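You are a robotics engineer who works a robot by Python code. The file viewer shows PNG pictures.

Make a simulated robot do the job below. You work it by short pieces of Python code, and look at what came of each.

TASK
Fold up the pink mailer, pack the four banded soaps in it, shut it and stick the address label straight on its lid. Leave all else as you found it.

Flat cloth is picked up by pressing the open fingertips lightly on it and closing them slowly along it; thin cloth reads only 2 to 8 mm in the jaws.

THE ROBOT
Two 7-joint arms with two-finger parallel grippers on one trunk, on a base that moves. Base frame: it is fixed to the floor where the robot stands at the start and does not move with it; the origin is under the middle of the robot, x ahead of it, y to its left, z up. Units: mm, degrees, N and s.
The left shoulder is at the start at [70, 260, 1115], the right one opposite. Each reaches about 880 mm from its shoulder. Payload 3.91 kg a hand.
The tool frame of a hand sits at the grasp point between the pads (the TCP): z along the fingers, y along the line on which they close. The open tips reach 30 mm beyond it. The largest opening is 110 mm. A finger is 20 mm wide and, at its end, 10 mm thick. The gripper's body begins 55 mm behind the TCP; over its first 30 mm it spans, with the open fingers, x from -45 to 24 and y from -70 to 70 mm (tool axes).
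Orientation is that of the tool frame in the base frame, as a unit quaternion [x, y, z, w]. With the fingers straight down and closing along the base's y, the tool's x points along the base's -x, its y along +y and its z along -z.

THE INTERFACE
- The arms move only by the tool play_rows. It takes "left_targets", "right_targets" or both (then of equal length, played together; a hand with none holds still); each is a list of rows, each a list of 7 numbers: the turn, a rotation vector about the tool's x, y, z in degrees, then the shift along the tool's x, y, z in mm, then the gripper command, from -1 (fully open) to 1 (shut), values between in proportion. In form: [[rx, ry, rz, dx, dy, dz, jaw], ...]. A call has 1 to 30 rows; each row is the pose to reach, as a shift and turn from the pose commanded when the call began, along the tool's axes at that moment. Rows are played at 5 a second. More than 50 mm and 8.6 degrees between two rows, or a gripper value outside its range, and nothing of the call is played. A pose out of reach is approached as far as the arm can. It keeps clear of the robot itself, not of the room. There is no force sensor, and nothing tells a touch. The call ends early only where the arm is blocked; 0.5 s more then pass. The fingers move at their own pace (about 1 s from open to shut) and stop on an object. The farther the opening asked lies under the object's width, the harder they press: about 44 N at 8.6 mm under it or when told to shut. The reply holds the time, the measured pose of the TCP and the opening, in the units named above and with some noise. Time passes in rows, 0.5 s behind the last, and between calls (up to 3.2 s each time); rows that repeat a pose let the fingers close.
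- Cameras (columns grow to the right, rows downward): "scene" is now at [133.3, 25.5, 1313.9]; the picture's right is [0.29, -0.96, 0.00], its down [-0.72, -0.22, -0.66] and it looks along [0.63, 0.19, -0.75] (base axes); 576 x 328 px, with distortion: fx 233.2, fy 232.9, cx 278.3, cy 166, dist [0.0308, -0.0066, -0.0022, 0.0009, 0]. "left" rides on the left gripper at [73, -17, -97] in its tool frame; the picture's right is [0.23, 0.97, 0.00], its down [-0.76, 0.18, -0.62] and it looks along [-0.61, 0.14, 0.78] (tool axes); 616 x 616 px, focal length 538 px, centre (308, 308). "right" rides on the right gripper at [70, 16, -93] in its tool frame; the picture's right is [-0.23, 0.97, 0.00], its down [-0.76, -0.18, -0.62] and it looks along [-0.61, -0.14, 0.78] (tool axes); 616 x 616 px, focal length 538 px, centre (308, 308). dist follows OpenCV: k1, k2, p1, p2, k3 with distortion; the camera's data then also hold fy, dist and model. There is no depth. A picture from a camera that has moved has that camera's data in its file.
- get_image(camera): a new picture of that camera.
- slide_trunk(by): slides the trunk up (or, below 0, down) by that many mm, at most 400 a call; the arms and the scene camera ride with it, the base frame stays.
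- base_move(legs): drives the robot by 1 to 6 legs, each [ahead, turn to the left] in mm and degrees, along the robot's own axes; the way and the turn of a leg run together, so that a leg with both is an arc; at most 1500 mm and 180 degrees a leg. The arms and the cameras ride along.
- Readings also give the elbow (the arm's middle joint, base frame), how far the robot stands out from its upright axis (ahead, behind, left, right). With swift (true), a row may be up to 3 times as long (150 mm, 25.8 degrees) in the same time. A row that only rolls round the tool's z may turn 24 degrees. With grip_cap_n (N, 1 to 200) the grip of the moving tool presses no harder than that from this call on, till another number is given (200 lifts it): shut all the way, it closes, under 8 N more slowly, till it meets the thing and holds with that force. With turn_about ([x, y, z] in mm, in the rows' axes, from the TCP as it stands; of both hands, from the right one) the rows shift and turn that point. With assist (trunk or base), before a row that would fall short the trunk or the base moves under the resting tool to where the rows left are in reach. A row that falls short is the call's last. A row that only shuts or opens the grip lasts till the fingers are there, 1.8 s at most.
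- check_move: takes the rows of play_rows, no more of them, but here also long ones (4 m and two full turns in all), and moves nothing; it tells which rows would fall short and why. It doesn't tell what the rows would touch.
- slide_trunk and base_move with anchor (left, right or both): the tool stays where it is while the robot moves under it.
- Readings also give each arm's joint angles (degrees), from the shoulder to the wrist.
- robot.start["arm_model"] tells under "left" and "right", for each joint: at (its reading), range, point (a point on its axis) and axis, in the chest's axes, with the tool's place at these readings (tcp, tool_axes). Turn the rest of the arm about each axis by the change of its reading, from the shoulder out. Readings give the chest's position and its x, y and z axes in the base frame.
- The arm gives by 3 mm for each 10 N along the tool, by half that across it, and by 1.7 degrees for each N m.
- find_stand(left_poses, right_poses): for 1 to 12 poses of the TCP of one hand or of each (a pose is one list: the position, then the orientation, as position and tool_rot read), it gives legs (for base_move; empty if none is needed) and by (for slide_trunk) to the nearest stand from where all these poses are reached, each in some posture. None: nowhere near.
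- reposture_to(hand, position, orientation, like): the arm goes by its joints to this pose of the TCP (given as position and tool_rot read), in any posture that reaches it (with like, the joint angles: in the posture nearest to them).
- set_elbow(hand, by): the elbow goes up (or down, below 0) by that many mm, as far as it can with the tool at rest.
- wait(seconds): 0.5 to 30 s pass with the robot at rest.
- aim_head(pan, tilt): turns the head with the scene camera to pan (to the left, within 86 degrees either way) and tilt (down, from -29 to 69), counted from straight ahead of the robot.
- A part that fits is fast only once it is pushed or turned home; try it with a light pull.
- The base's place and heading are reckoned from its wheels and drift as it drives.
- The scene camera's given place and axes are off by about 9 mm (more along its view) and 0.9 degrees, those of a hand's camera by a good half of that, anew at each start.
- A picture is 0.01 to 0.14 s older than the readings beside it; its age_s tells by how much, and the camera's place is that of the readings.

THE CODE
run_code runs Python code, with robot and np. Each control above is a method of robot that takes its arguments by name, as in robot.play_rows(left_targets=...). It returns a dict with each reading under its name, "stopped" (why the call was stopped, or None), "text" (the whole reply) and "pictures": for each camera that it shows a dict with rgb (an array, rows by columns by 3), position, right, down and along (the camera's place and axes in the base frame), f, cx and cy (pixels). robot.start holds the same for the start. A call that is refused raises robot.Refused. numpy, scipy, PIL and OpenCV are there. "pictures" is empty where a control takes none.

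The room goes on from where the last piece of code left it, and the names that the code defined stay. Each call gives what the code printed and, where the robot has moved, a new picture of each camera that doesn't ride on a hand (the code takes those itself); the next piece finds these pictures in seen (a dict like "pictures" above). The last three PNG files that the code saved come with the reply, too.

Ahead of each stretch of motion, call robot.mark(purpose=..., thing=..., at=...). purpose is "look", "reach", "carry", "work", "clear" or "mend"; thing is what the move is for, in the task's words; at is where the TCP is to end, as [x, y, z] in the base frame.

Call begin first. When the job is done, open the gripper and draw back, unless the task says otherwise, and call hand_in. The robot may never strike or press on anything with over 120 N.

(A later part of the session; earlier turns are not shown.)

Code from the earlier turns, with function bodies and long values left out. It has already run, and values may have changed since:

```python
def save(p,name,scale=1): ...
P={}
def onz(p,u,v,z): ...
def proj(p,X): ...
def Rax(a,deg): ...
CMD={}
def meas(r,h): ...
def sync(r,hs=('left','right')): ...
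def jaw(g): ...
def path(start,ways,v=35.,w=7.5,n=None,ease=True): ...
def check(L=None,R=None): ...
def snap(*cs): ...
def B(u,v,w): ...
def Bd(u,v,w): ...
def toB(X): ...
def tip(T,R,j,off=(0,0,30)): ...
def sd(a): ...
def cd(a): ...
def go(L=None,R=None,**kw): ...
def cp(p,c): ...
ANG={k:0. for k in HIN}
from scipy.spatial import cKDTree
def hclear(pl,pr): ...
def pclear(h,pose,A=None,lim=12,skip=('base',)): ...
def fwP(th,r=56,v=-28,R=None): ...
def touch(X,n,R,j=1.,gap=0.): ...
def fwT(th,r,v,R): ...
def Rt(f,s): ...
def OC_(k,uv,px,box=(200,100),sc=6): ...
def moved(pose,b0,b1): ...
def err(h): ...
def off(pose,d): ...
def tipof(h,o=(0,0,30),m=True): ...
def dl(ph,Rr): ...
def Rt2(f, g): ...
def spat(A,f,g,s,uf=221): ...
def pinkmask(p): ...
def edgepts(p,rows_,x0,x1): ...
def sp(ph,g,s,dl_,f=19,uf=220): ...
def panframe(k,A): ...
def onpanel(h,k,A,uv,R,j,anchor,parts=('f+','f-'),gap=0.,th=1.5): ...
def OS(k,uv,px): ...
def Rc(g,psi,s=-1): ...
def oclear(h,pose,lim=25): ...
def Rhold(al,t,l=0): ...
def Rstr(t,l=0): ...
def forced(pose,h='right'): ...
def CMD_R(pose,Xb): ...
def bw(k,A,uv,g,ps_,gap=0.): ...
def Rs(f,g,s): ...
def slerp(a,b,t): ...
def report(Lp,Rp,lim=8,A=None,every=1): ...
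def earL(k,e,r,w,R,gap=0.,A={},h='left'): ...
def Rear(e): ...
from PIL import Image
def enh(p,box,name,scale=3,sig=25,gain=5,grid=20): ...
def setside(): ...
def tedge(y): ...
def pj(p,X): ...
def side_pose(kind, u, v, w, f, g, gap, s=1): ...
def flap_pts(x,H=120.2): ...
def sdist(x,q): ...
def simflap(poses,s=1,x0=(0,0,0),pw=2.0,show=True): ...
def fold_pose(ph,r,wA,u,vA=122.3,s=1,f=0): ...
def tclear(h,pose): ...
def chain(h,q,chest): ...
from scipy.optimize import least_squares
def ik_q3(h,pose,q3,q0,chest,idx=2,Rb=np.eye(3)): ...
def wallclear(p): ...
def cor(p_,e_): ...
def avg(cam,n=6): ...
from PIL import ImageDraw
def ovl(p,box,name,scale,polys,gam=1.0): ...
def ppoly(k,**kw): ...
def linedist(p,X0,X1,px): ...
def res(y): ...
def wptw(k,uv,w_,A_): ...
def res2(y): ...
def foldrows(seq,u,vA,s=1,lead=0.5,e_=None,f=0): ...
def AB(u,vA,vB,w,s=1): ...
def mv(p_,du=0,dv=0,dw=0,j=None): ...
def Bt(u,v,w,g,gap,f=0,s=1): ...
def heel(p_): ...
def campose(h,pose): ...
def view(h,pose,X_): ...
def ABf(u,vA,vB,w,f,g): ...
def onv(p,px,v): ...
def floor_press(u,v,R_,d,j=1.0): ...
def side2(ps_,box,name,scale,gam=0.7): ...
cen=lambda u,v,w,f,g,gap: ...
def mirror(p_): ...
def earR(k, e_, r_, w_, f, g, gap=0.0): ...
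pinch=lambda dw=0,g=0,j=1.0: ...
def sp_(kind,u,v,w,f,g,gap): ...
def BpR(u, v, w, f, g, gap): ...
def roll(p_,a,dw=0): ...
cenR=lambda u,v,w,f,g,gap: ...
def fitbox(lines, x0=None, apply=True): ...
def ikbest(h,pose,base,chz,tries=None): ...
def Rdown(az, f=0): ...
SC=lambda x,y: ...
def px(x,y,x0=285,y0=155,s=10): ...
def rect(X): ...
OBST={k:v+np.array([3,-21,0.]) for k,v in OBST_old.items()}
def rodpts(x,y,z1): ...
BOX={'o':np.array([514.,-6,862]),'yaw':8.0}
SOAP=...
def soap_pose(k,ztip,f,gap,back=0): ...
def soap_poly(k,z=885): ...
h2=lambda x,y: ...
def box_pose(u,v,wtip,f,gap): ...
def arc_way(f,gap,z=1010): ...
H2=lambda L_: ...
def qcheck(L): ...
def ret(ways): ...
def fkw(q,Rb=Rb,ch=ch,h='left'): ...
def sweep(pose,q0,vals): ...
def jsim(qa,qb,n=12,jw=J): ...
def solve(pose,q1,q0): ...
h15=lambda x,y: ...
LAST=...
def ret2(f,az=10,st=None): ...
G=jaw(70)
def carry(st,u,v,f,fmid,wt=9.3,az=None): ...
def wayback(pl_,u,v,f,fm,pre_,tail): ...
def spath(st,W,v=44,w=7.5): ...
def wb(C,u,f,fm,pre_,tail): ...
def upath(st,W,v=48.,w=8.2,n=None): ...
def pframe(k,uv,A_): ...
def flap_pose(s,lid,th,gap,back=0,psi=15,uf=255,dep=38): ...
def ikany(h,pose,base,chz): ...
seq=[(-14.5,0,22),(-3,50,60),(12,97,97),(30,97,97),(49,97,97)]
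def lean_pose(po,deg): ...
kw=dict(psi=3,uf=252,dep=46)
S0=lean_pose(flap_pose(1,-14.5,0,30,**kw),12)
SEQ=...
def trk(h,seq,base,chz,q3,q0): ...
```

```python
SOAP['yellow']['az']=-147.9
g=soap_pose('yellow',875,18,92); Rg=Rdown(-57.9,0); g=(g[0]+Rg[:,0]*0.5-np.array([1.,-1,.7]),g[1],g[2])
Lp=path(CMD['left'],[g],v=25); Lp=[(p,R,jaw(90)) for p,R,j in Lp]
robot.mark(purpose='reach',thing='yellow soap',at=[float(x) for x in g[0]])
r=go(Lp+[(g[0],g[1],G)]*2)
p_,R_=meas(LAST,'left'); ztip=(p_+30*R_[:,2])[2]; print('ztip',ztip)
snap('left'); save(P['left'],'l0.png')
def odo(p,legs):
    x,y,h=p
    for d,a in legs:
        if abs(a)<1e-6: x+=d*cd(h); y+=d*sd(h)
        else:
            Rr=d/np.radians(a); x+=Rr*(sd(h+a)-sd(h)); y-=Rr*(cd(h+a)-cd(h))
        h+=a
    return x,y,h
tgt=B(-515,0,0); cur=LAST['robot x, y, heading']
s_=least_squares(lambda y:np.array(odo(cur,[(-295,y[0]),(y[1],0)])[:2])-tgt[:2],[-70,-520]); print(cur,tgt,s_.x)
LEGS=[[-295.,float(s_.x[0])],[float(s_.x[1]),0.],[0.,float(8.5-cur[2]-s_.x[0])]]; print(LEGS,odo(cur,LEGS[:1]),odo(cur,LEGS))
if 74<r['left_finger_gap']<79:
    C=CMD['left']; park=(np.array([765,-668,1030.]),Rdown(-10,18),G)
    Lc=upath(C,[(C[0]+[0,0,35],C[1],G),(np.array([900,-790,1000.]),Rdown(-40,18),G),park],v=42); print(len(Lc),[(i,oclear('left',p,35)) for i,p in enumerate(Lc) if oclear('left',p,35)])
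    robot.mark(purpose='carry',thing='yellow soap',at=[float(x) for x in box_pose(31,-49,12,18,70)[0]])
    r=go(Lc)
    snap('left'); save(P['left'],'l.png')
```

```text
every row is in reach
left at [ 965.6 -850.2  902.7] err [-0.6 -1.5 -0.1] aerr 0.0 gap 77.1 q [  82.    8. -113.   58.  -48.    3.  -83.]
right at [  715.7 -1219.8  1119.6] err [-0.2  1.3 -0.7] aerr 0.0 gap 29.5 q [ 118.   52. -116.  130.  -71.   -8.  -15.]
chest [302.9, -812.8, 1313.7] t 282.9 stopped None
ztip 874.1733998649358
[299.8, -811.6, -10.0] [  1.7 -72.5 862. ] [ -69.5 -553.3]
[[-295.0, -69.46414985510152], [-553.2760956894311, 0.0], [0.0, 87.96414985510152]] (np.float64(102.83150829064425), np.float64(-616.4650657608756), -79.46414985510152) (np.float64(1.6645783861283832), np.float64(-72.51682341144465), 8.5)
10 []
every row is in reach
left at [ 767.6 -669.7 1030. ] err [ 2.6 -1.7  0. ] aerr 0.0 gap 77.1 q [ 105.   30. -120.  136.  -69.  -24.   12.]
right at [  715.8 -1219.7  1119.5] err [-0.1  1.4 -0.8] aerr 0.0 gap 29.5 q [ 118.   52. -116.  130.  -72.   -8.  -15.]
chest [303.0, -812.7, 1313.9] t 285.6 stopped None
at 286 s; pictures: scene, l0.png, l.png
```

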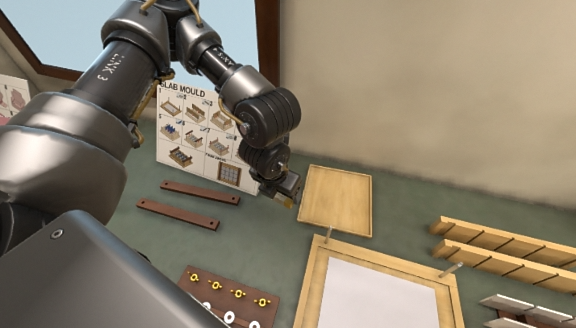

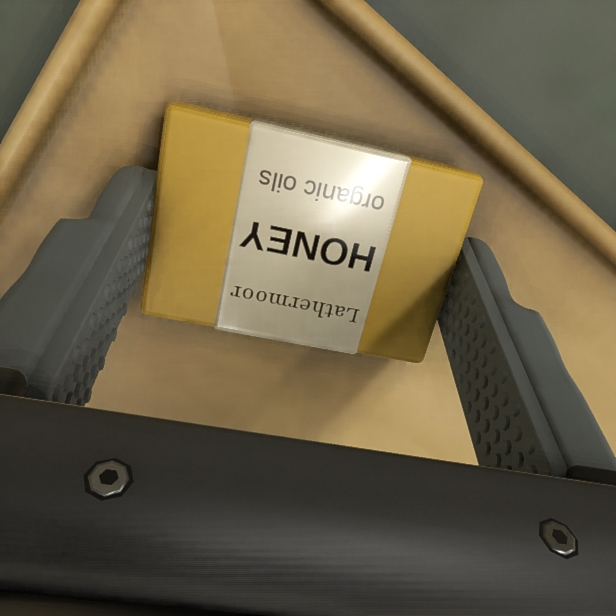

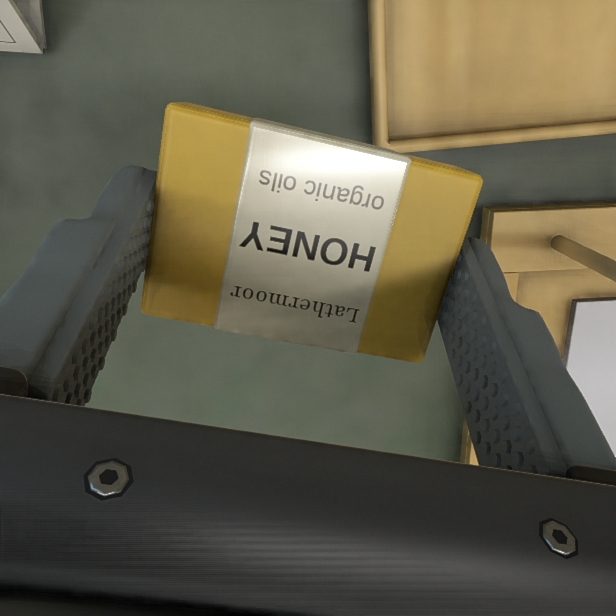

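```python
robot.mark(purpose='carry',thing='yellow soap',at=[float(x) for x in box_pose(31,-49,12,18,70)[0]])
r=robot.slide_trunk(by=88); print(r['stopped'],r['chest position'])
r=robot.base_move(legs=LEGS); print(r['stopped'],r['robot x, y, heading'])
r=robot.aim_head(pan=8,tilt=52); LAST=r; sync(r); print(r['text'])
ps=cp(avg('scene',6),'scene'); pl=cp(avg('left',2),'left')
def ovbox(p,box,name,scale,keys=('front','back','lid','tuck','dL','dR','tL','tR'),gam=1.0):
    ovl(p,box,name,scale,[([np.ravel(x) for x in ppoly(k)],(0,255,255)) for k in keys],gam)
ovbox(ps,(130,60,450,300),'s.png',4); save(pl,'l.png')
```

```text
None [302.5, -812.6, 1399.3]
None [17.3, -61.2, 7.5]
time: 298.7
left_position: [419.5, 212.1, 1117.2]
left_tool_rot: [0.986, 0.062, 0.155, -0.01]
left_finger_gap: 77.1
left_joint angles: [105.3, 30.1, -119.5, 136.3, -69.2, -23.5, 12.3]
left_elbow: [360.7, 410.9, 1475.4]
right_position: [535.3, -330.3, 1208.9]
right_tool_rot: [0.983, 0.062, 0.173, -0.011]
right_finger_gap: 29.5
right_joint angles: [118.9, 51.9, -116.6, 129.8, -71.3, -8.0, -14.7]
right_elbow: [385.0, -560.5, 1511.2]
trunk travel left (down, up): [-909.0, 31.0]
robot x, y, heading: [17.4, -61.2, 7.4]
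stands out: [535.0, 284.0, 503.0, 617.0]
chest position: [17.8, -63.5, 1399.5]
chest axes: [[0.9918, 0.1279, -0.0002], [-0.1279, 0.9918, 0.0], [0.0002, 0.0, 1.0]]
head pan, tilt: [8.1, 51.9]
at 299 s; pictures: scene, s.png, l.png
```

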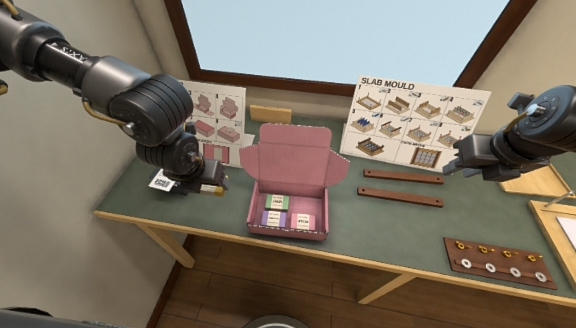

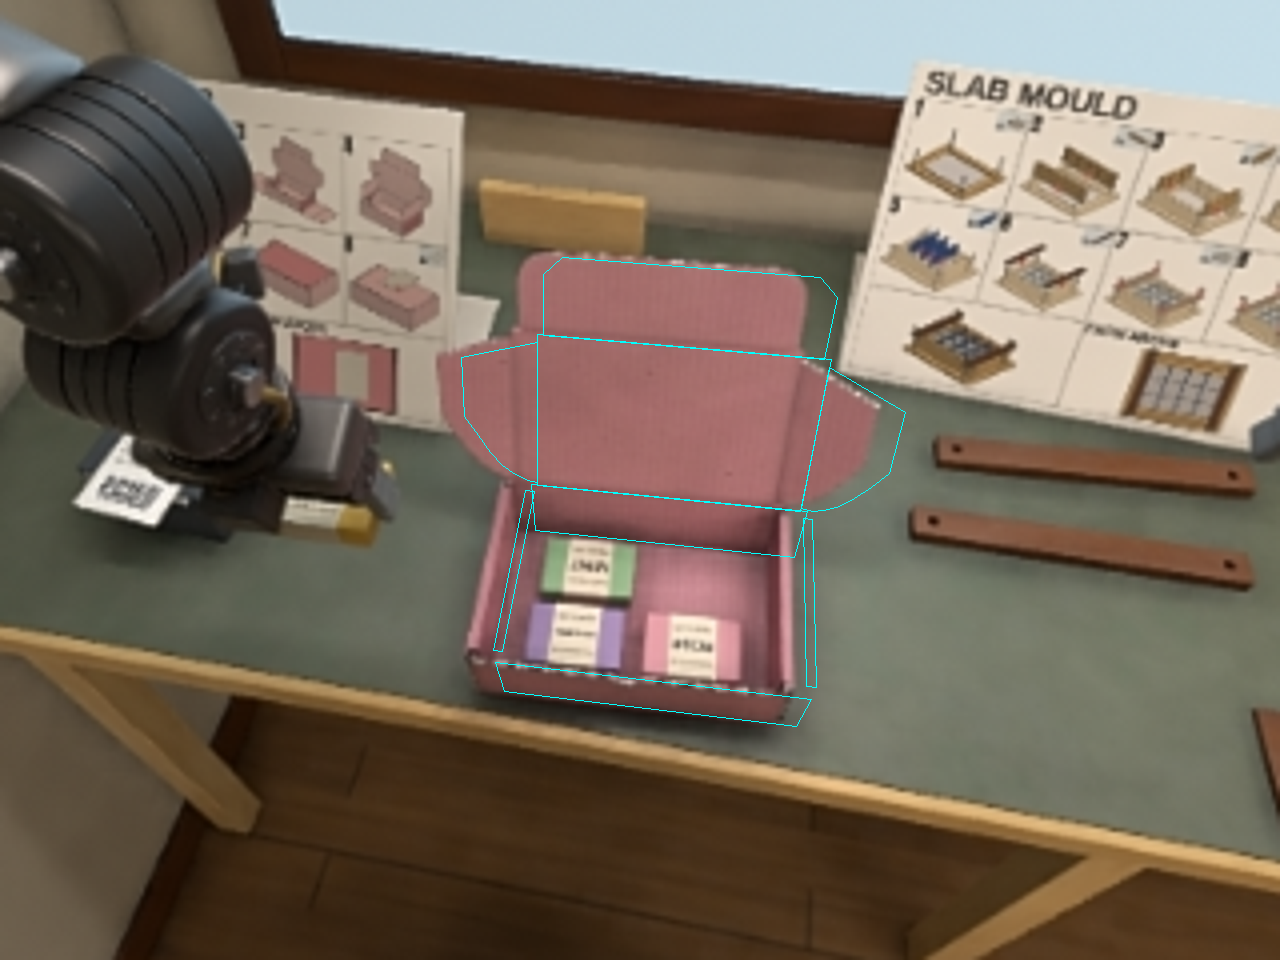

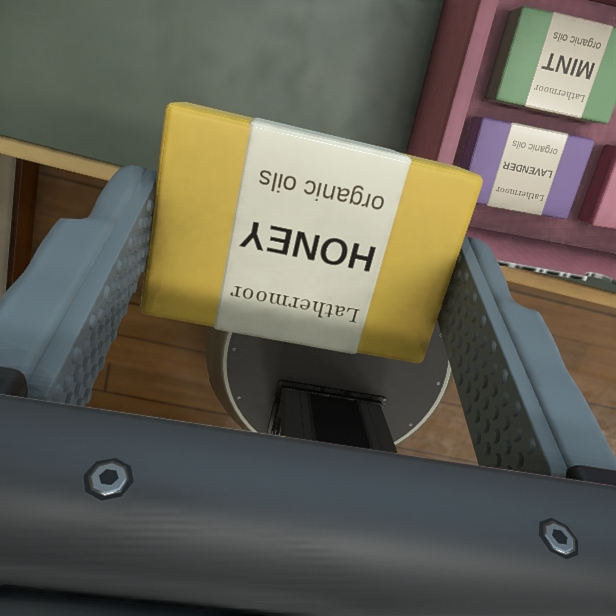

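```python
s4=lambda x,y:(130+x/4-.5,60+y/4-.5)
lines=[(ps,(-73,121,69.4),s4(468,647)),(ps,(-73,-121,69.4),s4(793,683)),(ps,(73,121,69.4),s4(502,487)),(ps,(73,-121,69.4),s4(790,513))]
fitbox(lines)
print([toB(onz(pl,*q,881.5)).round(1) for q in[(481,117),(595,135),(567,219)]])
sh=BOX['o']-np.array([511.1,3.2,862]); print(sh)
OBST={k:v+sh for k,v in OBST.items()}; OT={k:cKDTree(v) for k,v in OBST.items()}
wt=ztip-1.8-862
hv=box_pose(28,-48,92,18,70)
Lc=upath(CMD['left'],[(B(-20,40,175),hv[1],G),hv],v=42); print(len(Lc),[(i,oclear('left',p,35),pclear('left',p,lim=20)) for i,p in enumerate(Lc) if oclear('left',p,35) or pclear('left',p,lim=20)],hclear(hv,CMD['right']))
CMD['left']=(CMD['left'][0],CMD['left'][1],G)
robot.mark(purpose='carry',thing='yellow soap',at=[float(x) for x in box_pose(30,-48,wt,18,70)[0]])
r=go(Lc)
pl=cp(avg('left',3),'left'); ovbox(pl,(0,0,616,616),'l.png',2,keys=('front','back','tL','tR','iR','iL'))
```

```text
[509.6  22.    8.9] [ 0.2 -0.1 -0.2 -0.4  0.2  0.2 -0.1  0.4]
[array([-2.3, 85.5, 19.5]), array([ 1.2,  8.4, 19.5]), array([-53.8,   7. ,  19.5])]
[-1.5 18.8  0. ]
9 [] (187.8, 'wrist', 'body')
every row is in reach
left at [534.2 -22.6 986.3] err [-1.4 -0.   3.8] aerr 0.3 gap 77.1 q [  86.   -9. -120.   83.  -62.  -18.    4.]
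right at [ 535.1 -330.1 1209. ] err [-0.2  0.2  0.1] aerr 0.0 gap 29.5 q [ 119.   52. -116.  130.  -71.   -8.  -15.]
chest [17.1, -63.7, 1397.8] t 301.0 stopped None
at 301 s; pictures: scene, l.png
```

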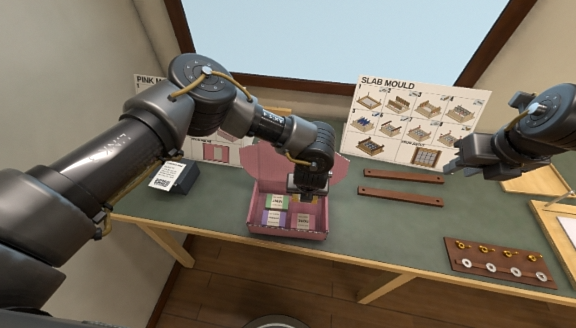

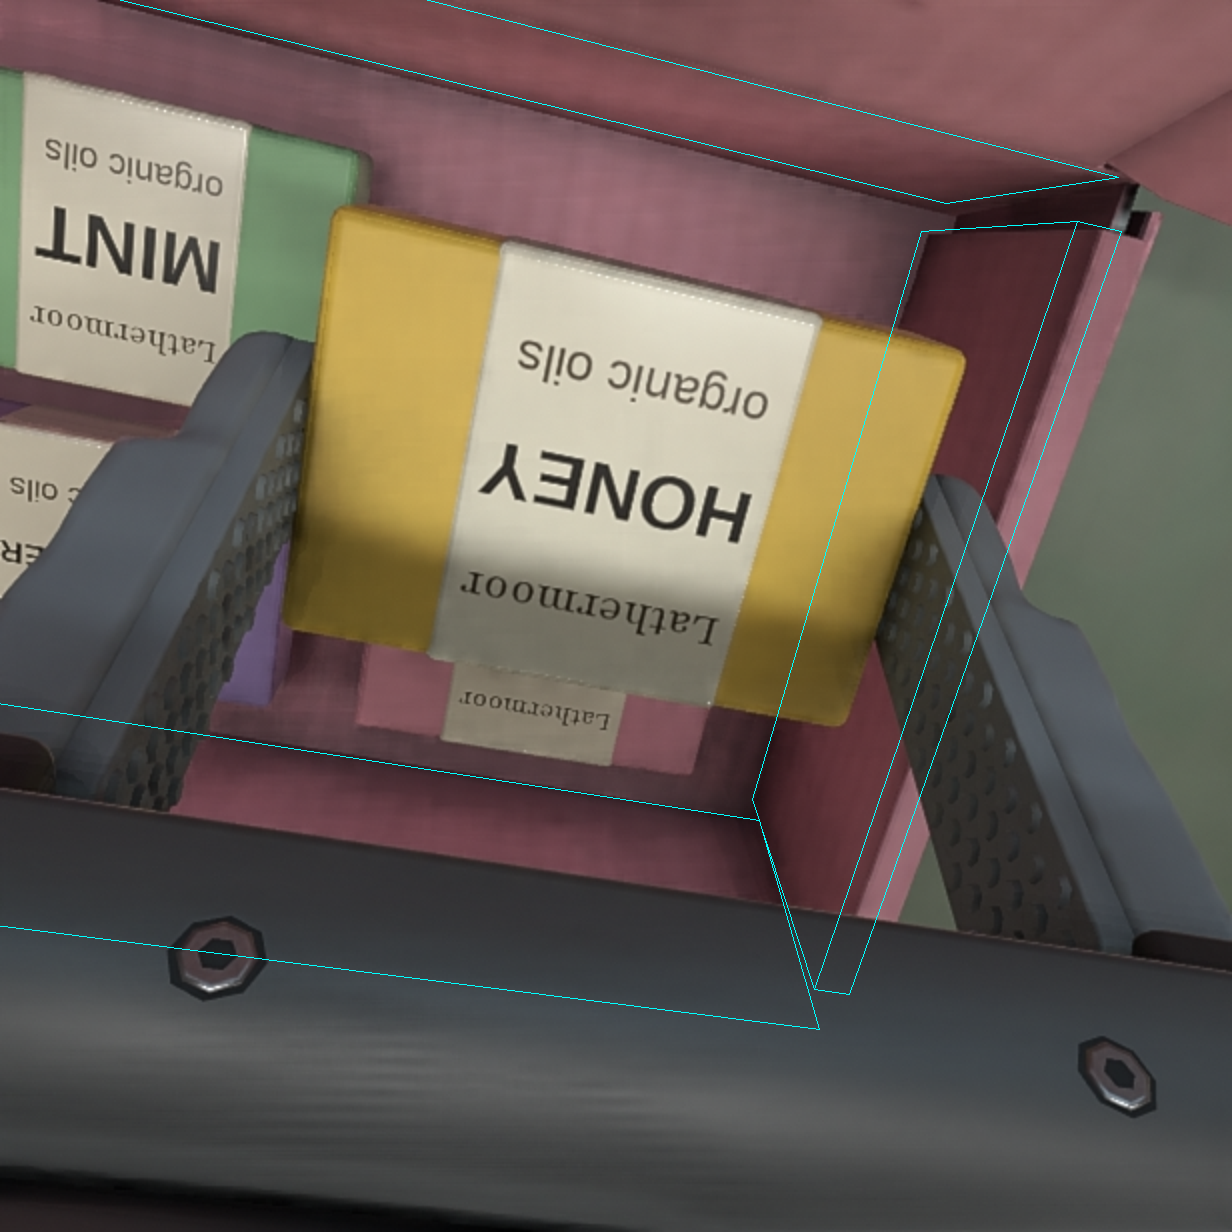

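```python
lines=[(pl,((75.7,-100,0),(75.7,100,0)),H2([(100,6),(500,101),(950,212)])),
(pl,((-70,-111.6,0),(70,-111.6,0)),H2([(922,236),(898,325),(778,722),(755,795)])),
(pl,((-75.7,-100,0),(-75.7,100,0)),H2([(210,738),(740,818)])),
(pl,((-70,-121,69.4),(70,-121,69.4)),H2([(1160,217),(1025,585),(900,918)]))]
fitbox(lines)
print('green',[toB(onz(pl,*h2(*q),881.5)).round(1) for q in[(358,152),(248,125),(18,368)]],'pink',[toB(onz(pl,*h2(*q),881.5)).round(1) for q in[(360,722),(692,772)]])
p_,R_=meas(LAST,'left'); zt=(p_+30*R_[:,2])[2]+(884-ztip)
X=[toB(onz(pl,*h2(*q),zt)) for q in[(336,208),(967,352),(846,726),(283,625)]]; print(rect(X), toB(p_+30*R_[:,2]))
```

```text
[509.3  18.3   8.8] [-0.8  0.9  0.8 -2.8 -1.5 -1.9 -2.4 -1.1 -0.1  2.6  2.5  1.1]
green [array([60.4,  5. , 19.5]), array([60.6, 24.9, 19.5]), array([ 8.2, 63.1, 19.5])] pink [array([-55.5, -10.8,  19.5]), array([-54.8, -87.3,  19.5])]
(array([ 27.1, -44.9, 105.6]), np.float64(77.5), np.float64(52.2), np.float64(-90.3), np.float64(179.8)) [ 27.7 -44.4  95.8]
at 301 s; pictures: none, as the robot has not moved
```

```python
po=cor(box_pose(33,-50,wt,18,70),np.array([-1.4,0,3.0]))
print(pclear('left',box_pose(33,-50,wt,18,83),lim=15))
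Lp=path(CMD['left'],[po],v=24)
r=go(Lp); print(tipof('left'),wt)
pl2=cp(avg('left',2),'left'); save(pl2,'l.png')
ovbox(ps,(230,110,370,250),'s.png',8)
```

```text
{'f+/eBR': 10.0, 'f+/oR': 13.7, 'f+/tR': 5.3, 'f+/iR': 6.4, 'body/eFR': 7.4, 'body/oR': 7.5, 'body/tR': 7.9, 'body/iR': 9.1, 'cam/lid': 14.9}
every row is in reach
left at [542.7 -28.6 901. ] err [ 0.9 -1.2  3.1] aerr 0.2 gap 77.1 q [  74.  -11. -121.   67.  -56.  -22.   -8.]
right at [ 534.9 -330.5 1209.1] err [-0.4 -0.2  0.2] aerr 0.0 gap 29.5 q [ 119.   52. -117.  130.  -71.   -8.  -15.]
chest [17.3, -64.5, 1399.6] t 302.5 stopped None
[ 35.1 -51.5  10.5] 10.373399864935891
at 303 s; pictures: scene, l.png, s.png
```

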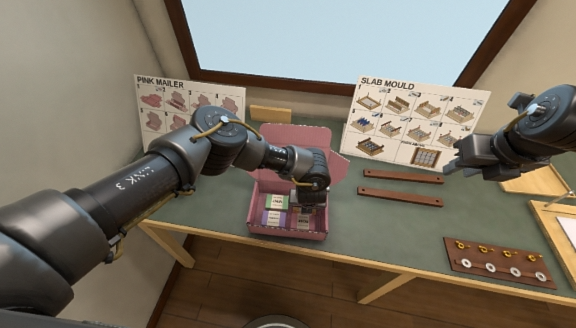

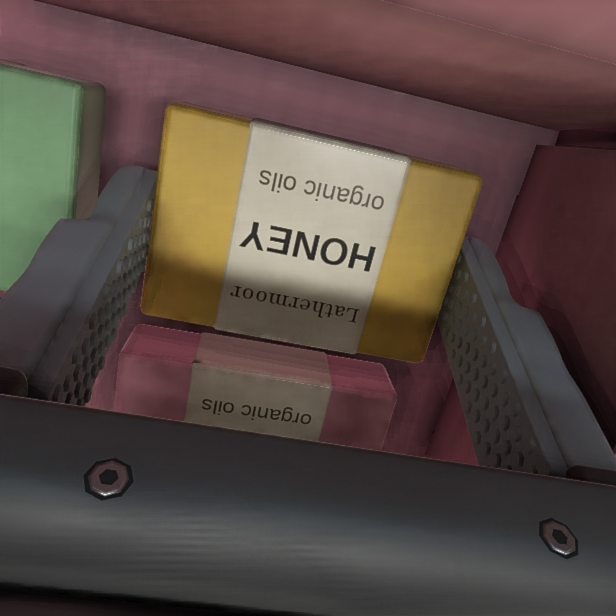

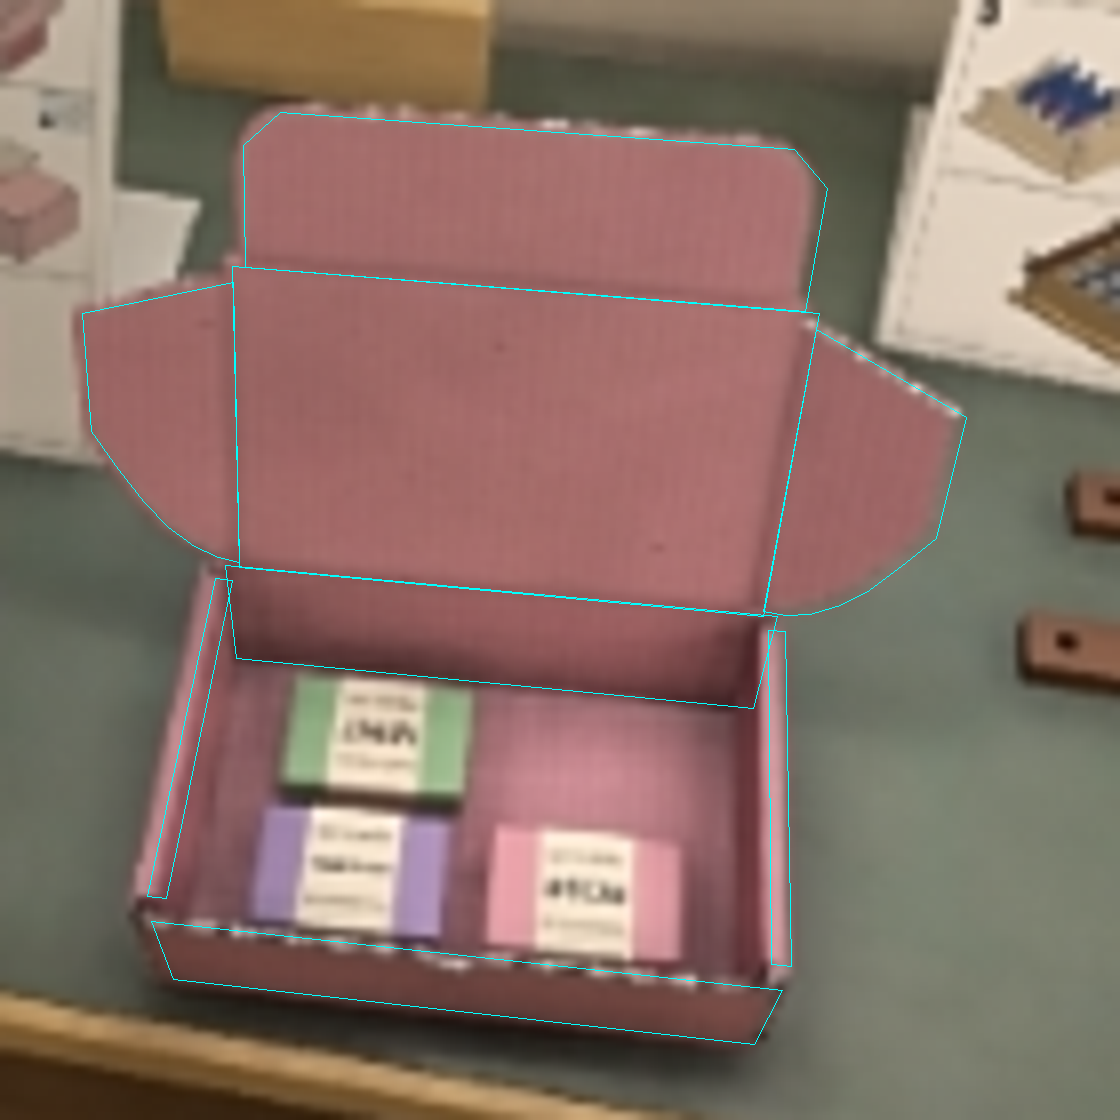

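```python
kw=dict(psi=4,uf=254,dep=46)
def FP(s,lid,th,gap,back=0,lean=0,**k2):
    k=dict(kw); k.update(k2); po=lean_pose(flap_pose(s,lid,th,gap,**k),lean)
    return (po[0]-po[1][:,2]*back,po[1],po[2])
apL=FP(1,-14.5,0,34,back=40,lean=12); apR=FP(-1,-14.5,22,34,back=40,lean=12)
C=CMD['left']; J3=jaw(83)
WL=[(C[0]+[0,0,92],C[1],J3),tip(B(20,30,150),Rdown(-15,14),jaw(70)),tip(B(55,130,200),Rdown(-60,6),jaw(45)),apL]
Lp=[(C[0],C[1],J3)]+upath((C[0],C[1],J3),WL,v=44)
n=len(Lp); Rp=[CMD['right']]*5+upath(CMD['right'],[tip(B(70,-230,250),Rdown(50,8),jaw(34)),apR],n=n-5)
def fixjaw(L,j0):
    out=[]; last=j0
    for i,(p,R,j) in enumerate(L):
        if abs(j-last)*55>=3.3 and (abs(j-L[-1][2])*55>=3.3 or abs(j-L[-1][2])<1e-9): last=j
        elif i==len(L)-1 and abs(j-last)*55>=3.3: last=j
        out.append((p,R,last))
    return out
Lp=fixjaw(Lp,G); Rp=fixjaw(Rp,CMD['right'][2])
print(n,[round((1-j)*55) for _,_,j in Lp]); report(Lp,Rp,lim=15)
PULL=[(-14.5,0,22,30,12),(-8,4,23,16,6),(-2,10,26,6,0),(3,45,52,2,0),(10,85,86,2,0),(18,97,97,2,0),(28,97,97,2,0),(36,97,97,2,0),(41,97,97,2,0),(45,97,97,2,0)]
LL=[FP(1,l,tl,g_,lean=le) for l,tl,tr,g_,le in PULL]; RR=[FP(-1,l,tr,g_,lean=le) for l,tl,tr,g_,le in PULL]
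for (l,tl,tr,g_,le),a,b in zip(PULL,LL,RR):
    A_={'lid':l,'dL':tl,'dR':tr}; print(l,hclear(a,b),{k:v for k,v in pclear('left',a,A_,lim=15).items() if '/dL' not in k},{k:v for k,v in pclear('right',b,A_,lim=15).items() if '/dR' not in k},oclear('left',a),oclear('right',b))
r=check(Lp[::2]+[apL]+LL,Rp[::2]+[apR]+RR); print(len(Lp[::2])+1)
```

```text
16 [83, 83, 83, 83, 78, 74, 69, 65, 61, 56, 52, 47, 43, 39, 39, 34]
0  {'L': {'f+/eBR': 9.8, 'f+/oR': 13.5, 'f+/tR': 5.1, 'f+/iR': 6.2, 'body/eFR': 4.5, 'body/oR': 4.5, 'body/tR': 5.0, 'body/iR': 6.2, 'cam/lid': 12.7}}
1  {'L': {'f+/eBR': 9.8, 'f+/oR': 13.5, 'f+/tR': 5.1, 'f+/iR': 6.2}}
2  {'L': {'f+/eBR': 14.8, 'f+/tR': 10.1, 'f+/iR': 11.2}}
13  {'L': {'f-/dL': 14.0}}
rows 16 16
-14.5 (111.2, 'cam', 'cam') {'cam/tuck': 14.3} {} {} {}
-8 (111.1, 'cam', 'cam') {'cam/tuck': 13.1} {} {} {}
-2 (113.1, 'cam', 'cam') {'cam/tuck': 13.6} {} {} {}
3 (149.5, 'cam', 'cam') {} {} {} {}
10 (86.8, 'body', 'body') {} {} {} {}
18 (58.9, 'body', 'body') {} {} {} {}
28 (58.9, 'body', 'body') {} {} {} {}
36 (58.9, 'body', 'body') {} {} {} {}
41 (58.9, 'body', 'body') {} {} {} {}
45 (58.9, 'body', 'body') {} {} {} {}
left hand would fall short: row 18, 19 (row 18: the arm would meet the other arm; short by 5.0 mm and 2.0 degrees; another posture of the arm reaches the last pose; with assist the robot looks for a place from which the rows are in reach)
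9
at 303 s; pictures: scene
```

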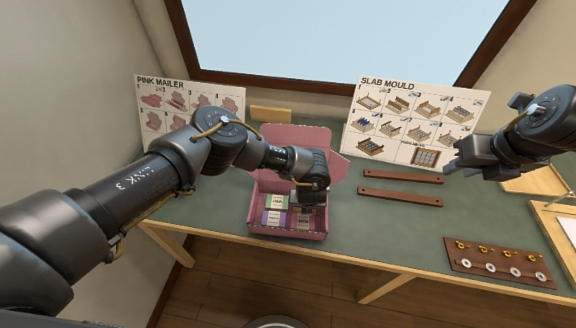

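```python
for psi0,dep,pv in((0,49,6),(0,49,3),(-2,49,4),(2,48,8)):
    kw=dict(psi=psi0,uf=253,dep=dep)
    apL=FP(1,-14.5,0,34,back=40,lean=12); apR=FP(-1,-14.5,22,34,back=40,lean=12)
    PULL=[(-14.5,0,22,30,12,0),(-8,4,23,16,6,0),(-2,10,26,6,0,0),(3,45,52,2,0,0),(10,85,86,2,0,0),(18,97,97,2,0,0),(28,97,97,2,0,0),(36,97,97,2,0,.3),(41,97,97,2,0,.6),(45,97,97,2,0,1),(48,97,97,2,0,1)]
    LL=[FP(1,l,tl,g_,lean=le,psi=psi0-pv*k_) for l,tl,tr,g_,le,k_ in PULL]; RR=[FP(-1,l,tr,g_,lean=le,psi=psi0-pv*k_) for l,tl,tr,g_,le,k_ in PULL]
    mn={}
    for (l,tl,tr,g_,le,k_),a,b in zip(PULL,LL,RR):
        A_={'lid':l,'dL':tl,'dR':tr}
        for k,v in list(pclear('left',a,A_,lim=15).items())+list(pclear('right',b,A_,lim=15).items()):
            if '/d' not in k: mn[k]=min(mn.get(k,99),v)
    print(psi0,dep,pv,mn); r=check(Lp[::2]+[apL]+LL,Rp[::2]+[apR]+RR)
```

```text
0 49 6 {'cam/tuck': 6.2, 'body/tuck': 4.7}
every row is in reach
0 49 3 {'cam/tuck': 6.2, 'body/tuck': 7.1}
left hand would fall short: row 20 (row 20: the arm would meet the other arm; short by 4.0 mm and 2.0 degrees; another posture of the arm reaches the last pose; with assist the robot looks for a place from which the rows are in reach)
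-2 49 4 {'cam/tuck': 3.4, 'body/tuck': 4.7}
every row is in reach
2 48 8 {'cam/tuck': 9.2, 'body/tuck': 4.2}
every row is in reach
at 303 s; pictures: scene
```

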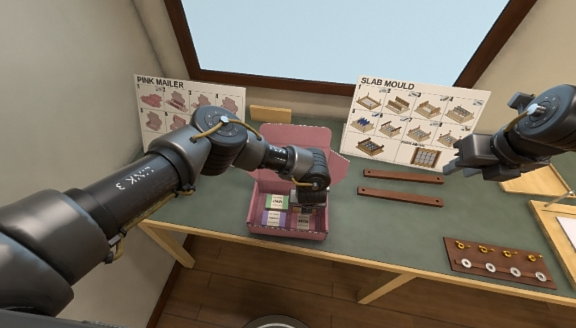

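```python
kw=dict(psi=1,uf=253,dep=49)
apL=FP(1,-14.5,0,34,back=40,lean=12); apR=FP(-1,-14.5,22,34,back=40,lean=12)
WL[-1]=apL; WL[2]=tip(B(50,135,205),Rdown(-60,6),jaw(45))
Lp=[(C[0],C[1],J3)]+upath((C[0],C[1],J3),WL,v=44)
n=len(Lp); Rp=[CMD['right']]*4+upath(CMD['right'],[tip(B(70,-230,250),Rdown(50,8),jaw(34)),apR],n=n-4)
Lp=fixjaw(Lp,G); Rp=fixjaw(Rp,CMD['right'][2]); report(Lp,Rp,lim=15)
robot.mark(purpose='reach',thing='dust flaps of the mailer lid',at=[float(x) for x in FP(1,-14.5,0,30,lean=12)[0]])
r=go(Lp,Rp)
pl=cp(avg('left',3),'left'); pr=cp(avg('right',3),'right'); ps=cp(avg('scene',4),'scene')
ovbox(pl,(0,0,616,616),'l.png',2); ovbox(pr,(0,0,616,616),'r.png',2); ovbox(ps,(200,60,400,260),'s.png',5)
```

```text
0  {'L': {'f+/eBR': 9.8, 'f+/oR': 13.5, 'f+/tR': 5.1, 'f+/iR': 6.2, 'body/eFR': 4.5, 'body/oR': 4.5, 'body/tR': 5.0, 'body/iR': 6.2, 'cam/lid': 12.7}}
1  {'L': {'f+/eBR': 9.8, 'f+/oR': 13.5, 'f+/tR': 5.1, 'f+/iR': 6.2}}
2  {'L': {'f+/eBR': 14.8, 'f+/tR': 9.2, 'f+/iR': 10.7}}
rows 17 17
every row is in reach
left at [ 600.2  194.5 1104.2] err [-2.1 -1.5  1.2] aerr 0.3 gap 34.0 q [ 103.   11. -129.   70.  -61.   29. -118.]
right at [ 632.2 -121.3 1107. ] err [-1.4  0.5 -1.6] aerr 0.3 gap 33.8 q [ 102.    7. -125.   70.  -64.   27.  -95.]
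chest [16.7, -64.3, 1399.1] t 306.7 stopped None
at 307 s; pictures: scene, l.png, r.png, s.png
```

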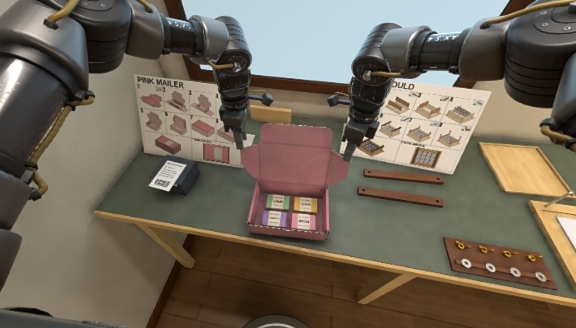

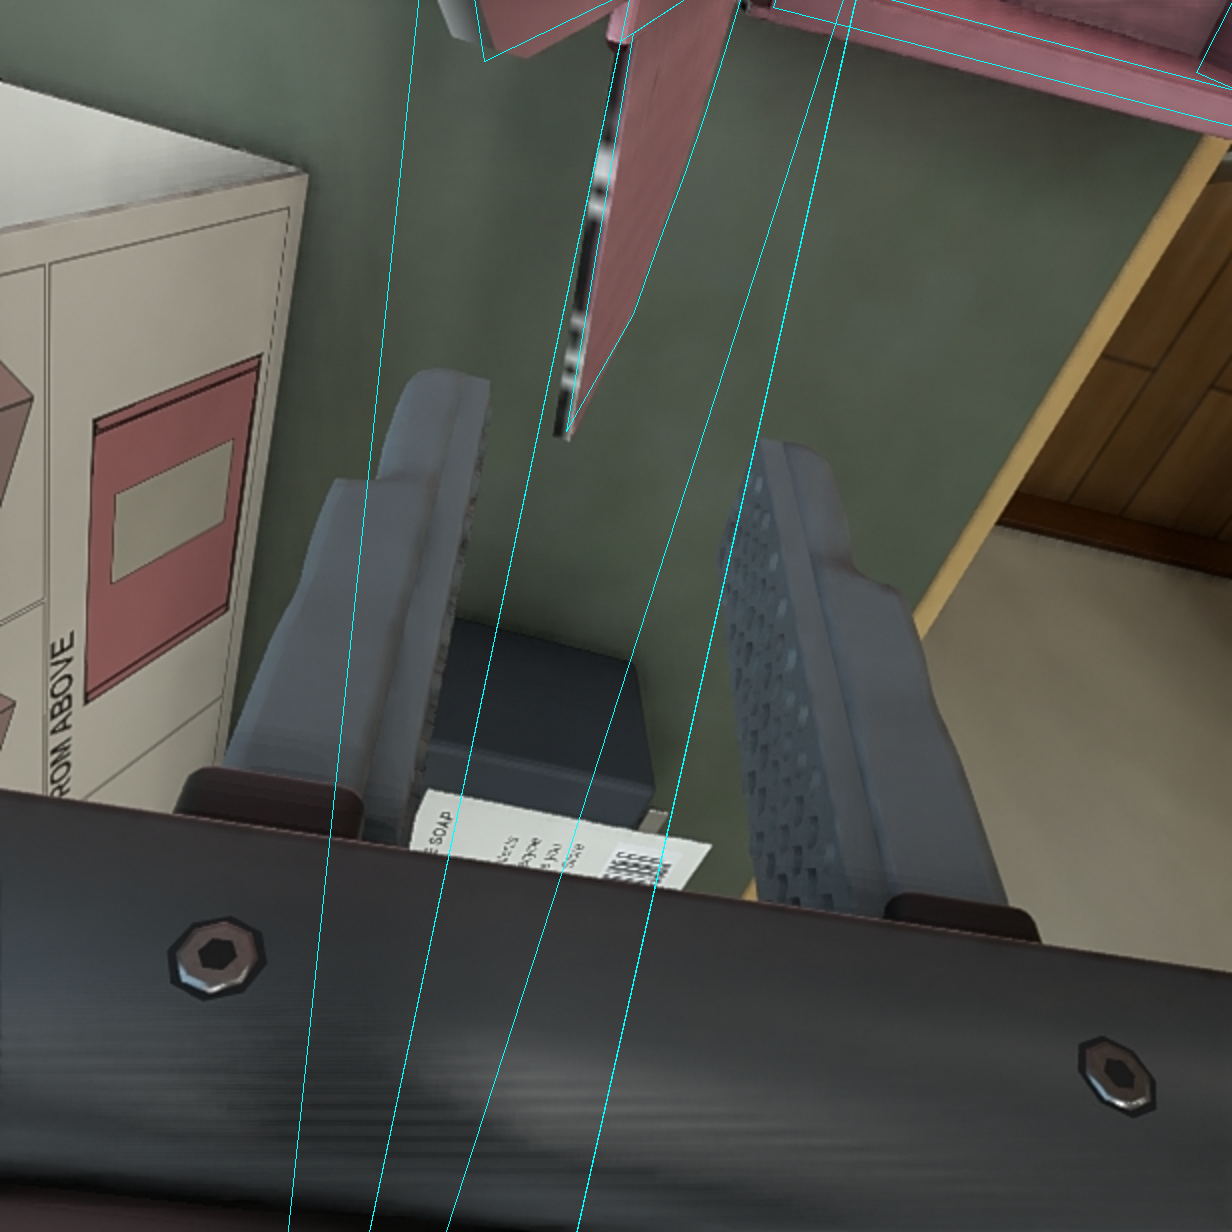

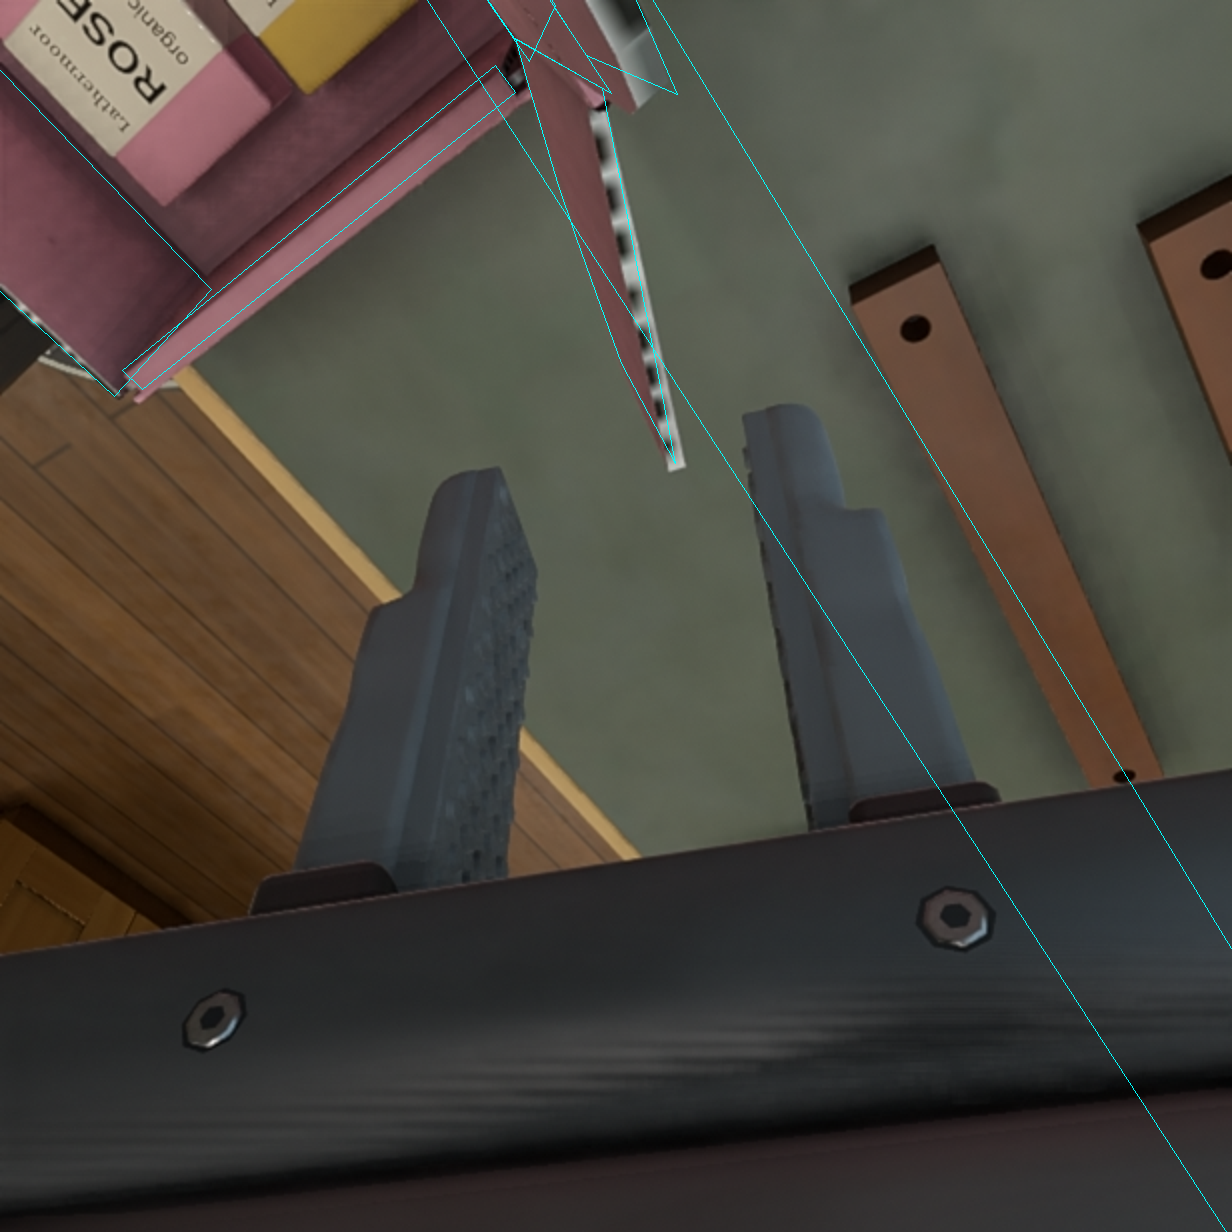

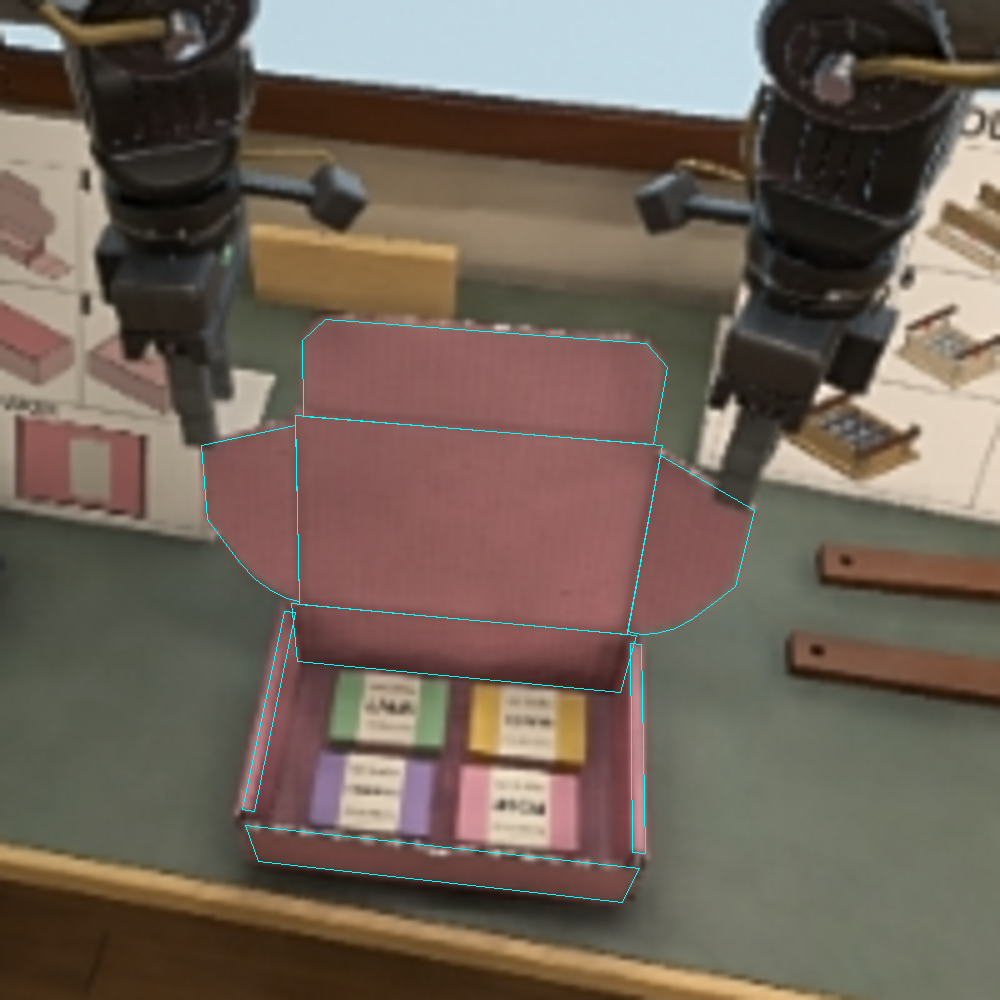

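```python
pl_disp=pl; ps_disp=ps
eL=np.array([-1.,-.8,.6]); eR=np.array([-.7,.3,-.8])
WLs=[FP(1,-14.5,0,34,lean=12),FP(1,-8,3,18,lean=6),FP(1,-2,8,7)]; WRs=[FP(-1,-14.5,22,34,lean=12),FP(-1,-8,23,18,lean=6),FP(-1,-2,25,7)]
Lp=[cor(p,eL) for p in path(CMD['left'],WLs,v=16,w=5,n=7)]; Rp=[cor(p,eR) for p in path(CMD['right'],WRs,v=16,w=5,n=7)]
Lp=fixjaw(Lp,jaw(34)); Rp=fixjaw(Rp,jaw(34)); print([round((1-j)*55) for _,_,j in Lp])
Lp+=[(Lp[-1][0],Lp[-1][1],1.)]; Rp+=[(Rp[-1][0],Rp[-1][1],1.)]
robot.mark(purpose='reach',thing='dust flaps of the mailer lid',at=[float(x) for x in Lp[-1][0]])
r=go(Lp,Rp,grip_cap_n=12)
ANG.update(lid=-2,dL=8,dR=25)
def ovb(p,box,name,scale,keys=('front','back','lid','tuck','dL','dR','tL','tR'),gam=1.0,extra=()):
    x0,y0,x1,y1=box
    im=np.clip(255*(p['rgb'][y0:y1,x0:x1]/255.)**gam,0,255).astype(np.uint8)
    im=Image.fromarray(im).resize((int((x1-x0)*scale),int((y1-y0)*scale)),Image.BICUBIC); d=ImageDraw.Draw(im)
    for pts in [[np.ravel(x) for x in ppoly(k)] for k in keys]+list(extra):
        pts=list(pts)+[pts[0]]; X=np.vstack([np.linspace(pts[i],pts[i+1],12) for i in range(len(pts)-1)])
        ok=((X-np.array(p['position']))@np.array(p['along']))>15; uv=(proj(p,X)-[x0,y0]+.5)*scale
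        for i in range(len(X)-1):
            if ok[i] and ok[i+1] and np.abs(uv[i:i+2]).max()<6000: d.line([tuple(uv[i]),tuple(uv[i+1])],fill=(0,255,255))
    im.save(name)
def look3(sc=1.5,gam=1.0):
    global pl,pr,ps
    pl=cp(avg('left',2),'left'); pr=cp(avg('right',2),'right'); ps=cp(avg('scene',4),'scene')
    ovb(pl,(0,0,616,616),'l.png',sc,gam=gam); ovb(pr,(0,0,616,616),'r.png',sc,gam=gam); ovb(ps,(200,70,400,270),'s.png',5)
look3()
```

```text
[34, 34, 34, 34, 18, 18, 7]
every row is in reach
left at [ 570.4  189.8 1067.4] err [ 0.4 -0.6 -0.4] aerr 0.2 gap 1.7 q [  97.   16. -121.   78.  -64.   18. -107.]
right at [ 604.7 -124.5 1069.7] err [ 0.2  0.5 -0.7] aerr 0.4 gap 1.8 q [  98.   10. -123.   78.  -62.   19.  -88.]
chest [17.2, -64.6, 1399.2] t 309.5 stopped None
at 310 s; pictures: scene, l.png, r.png, s.png
```

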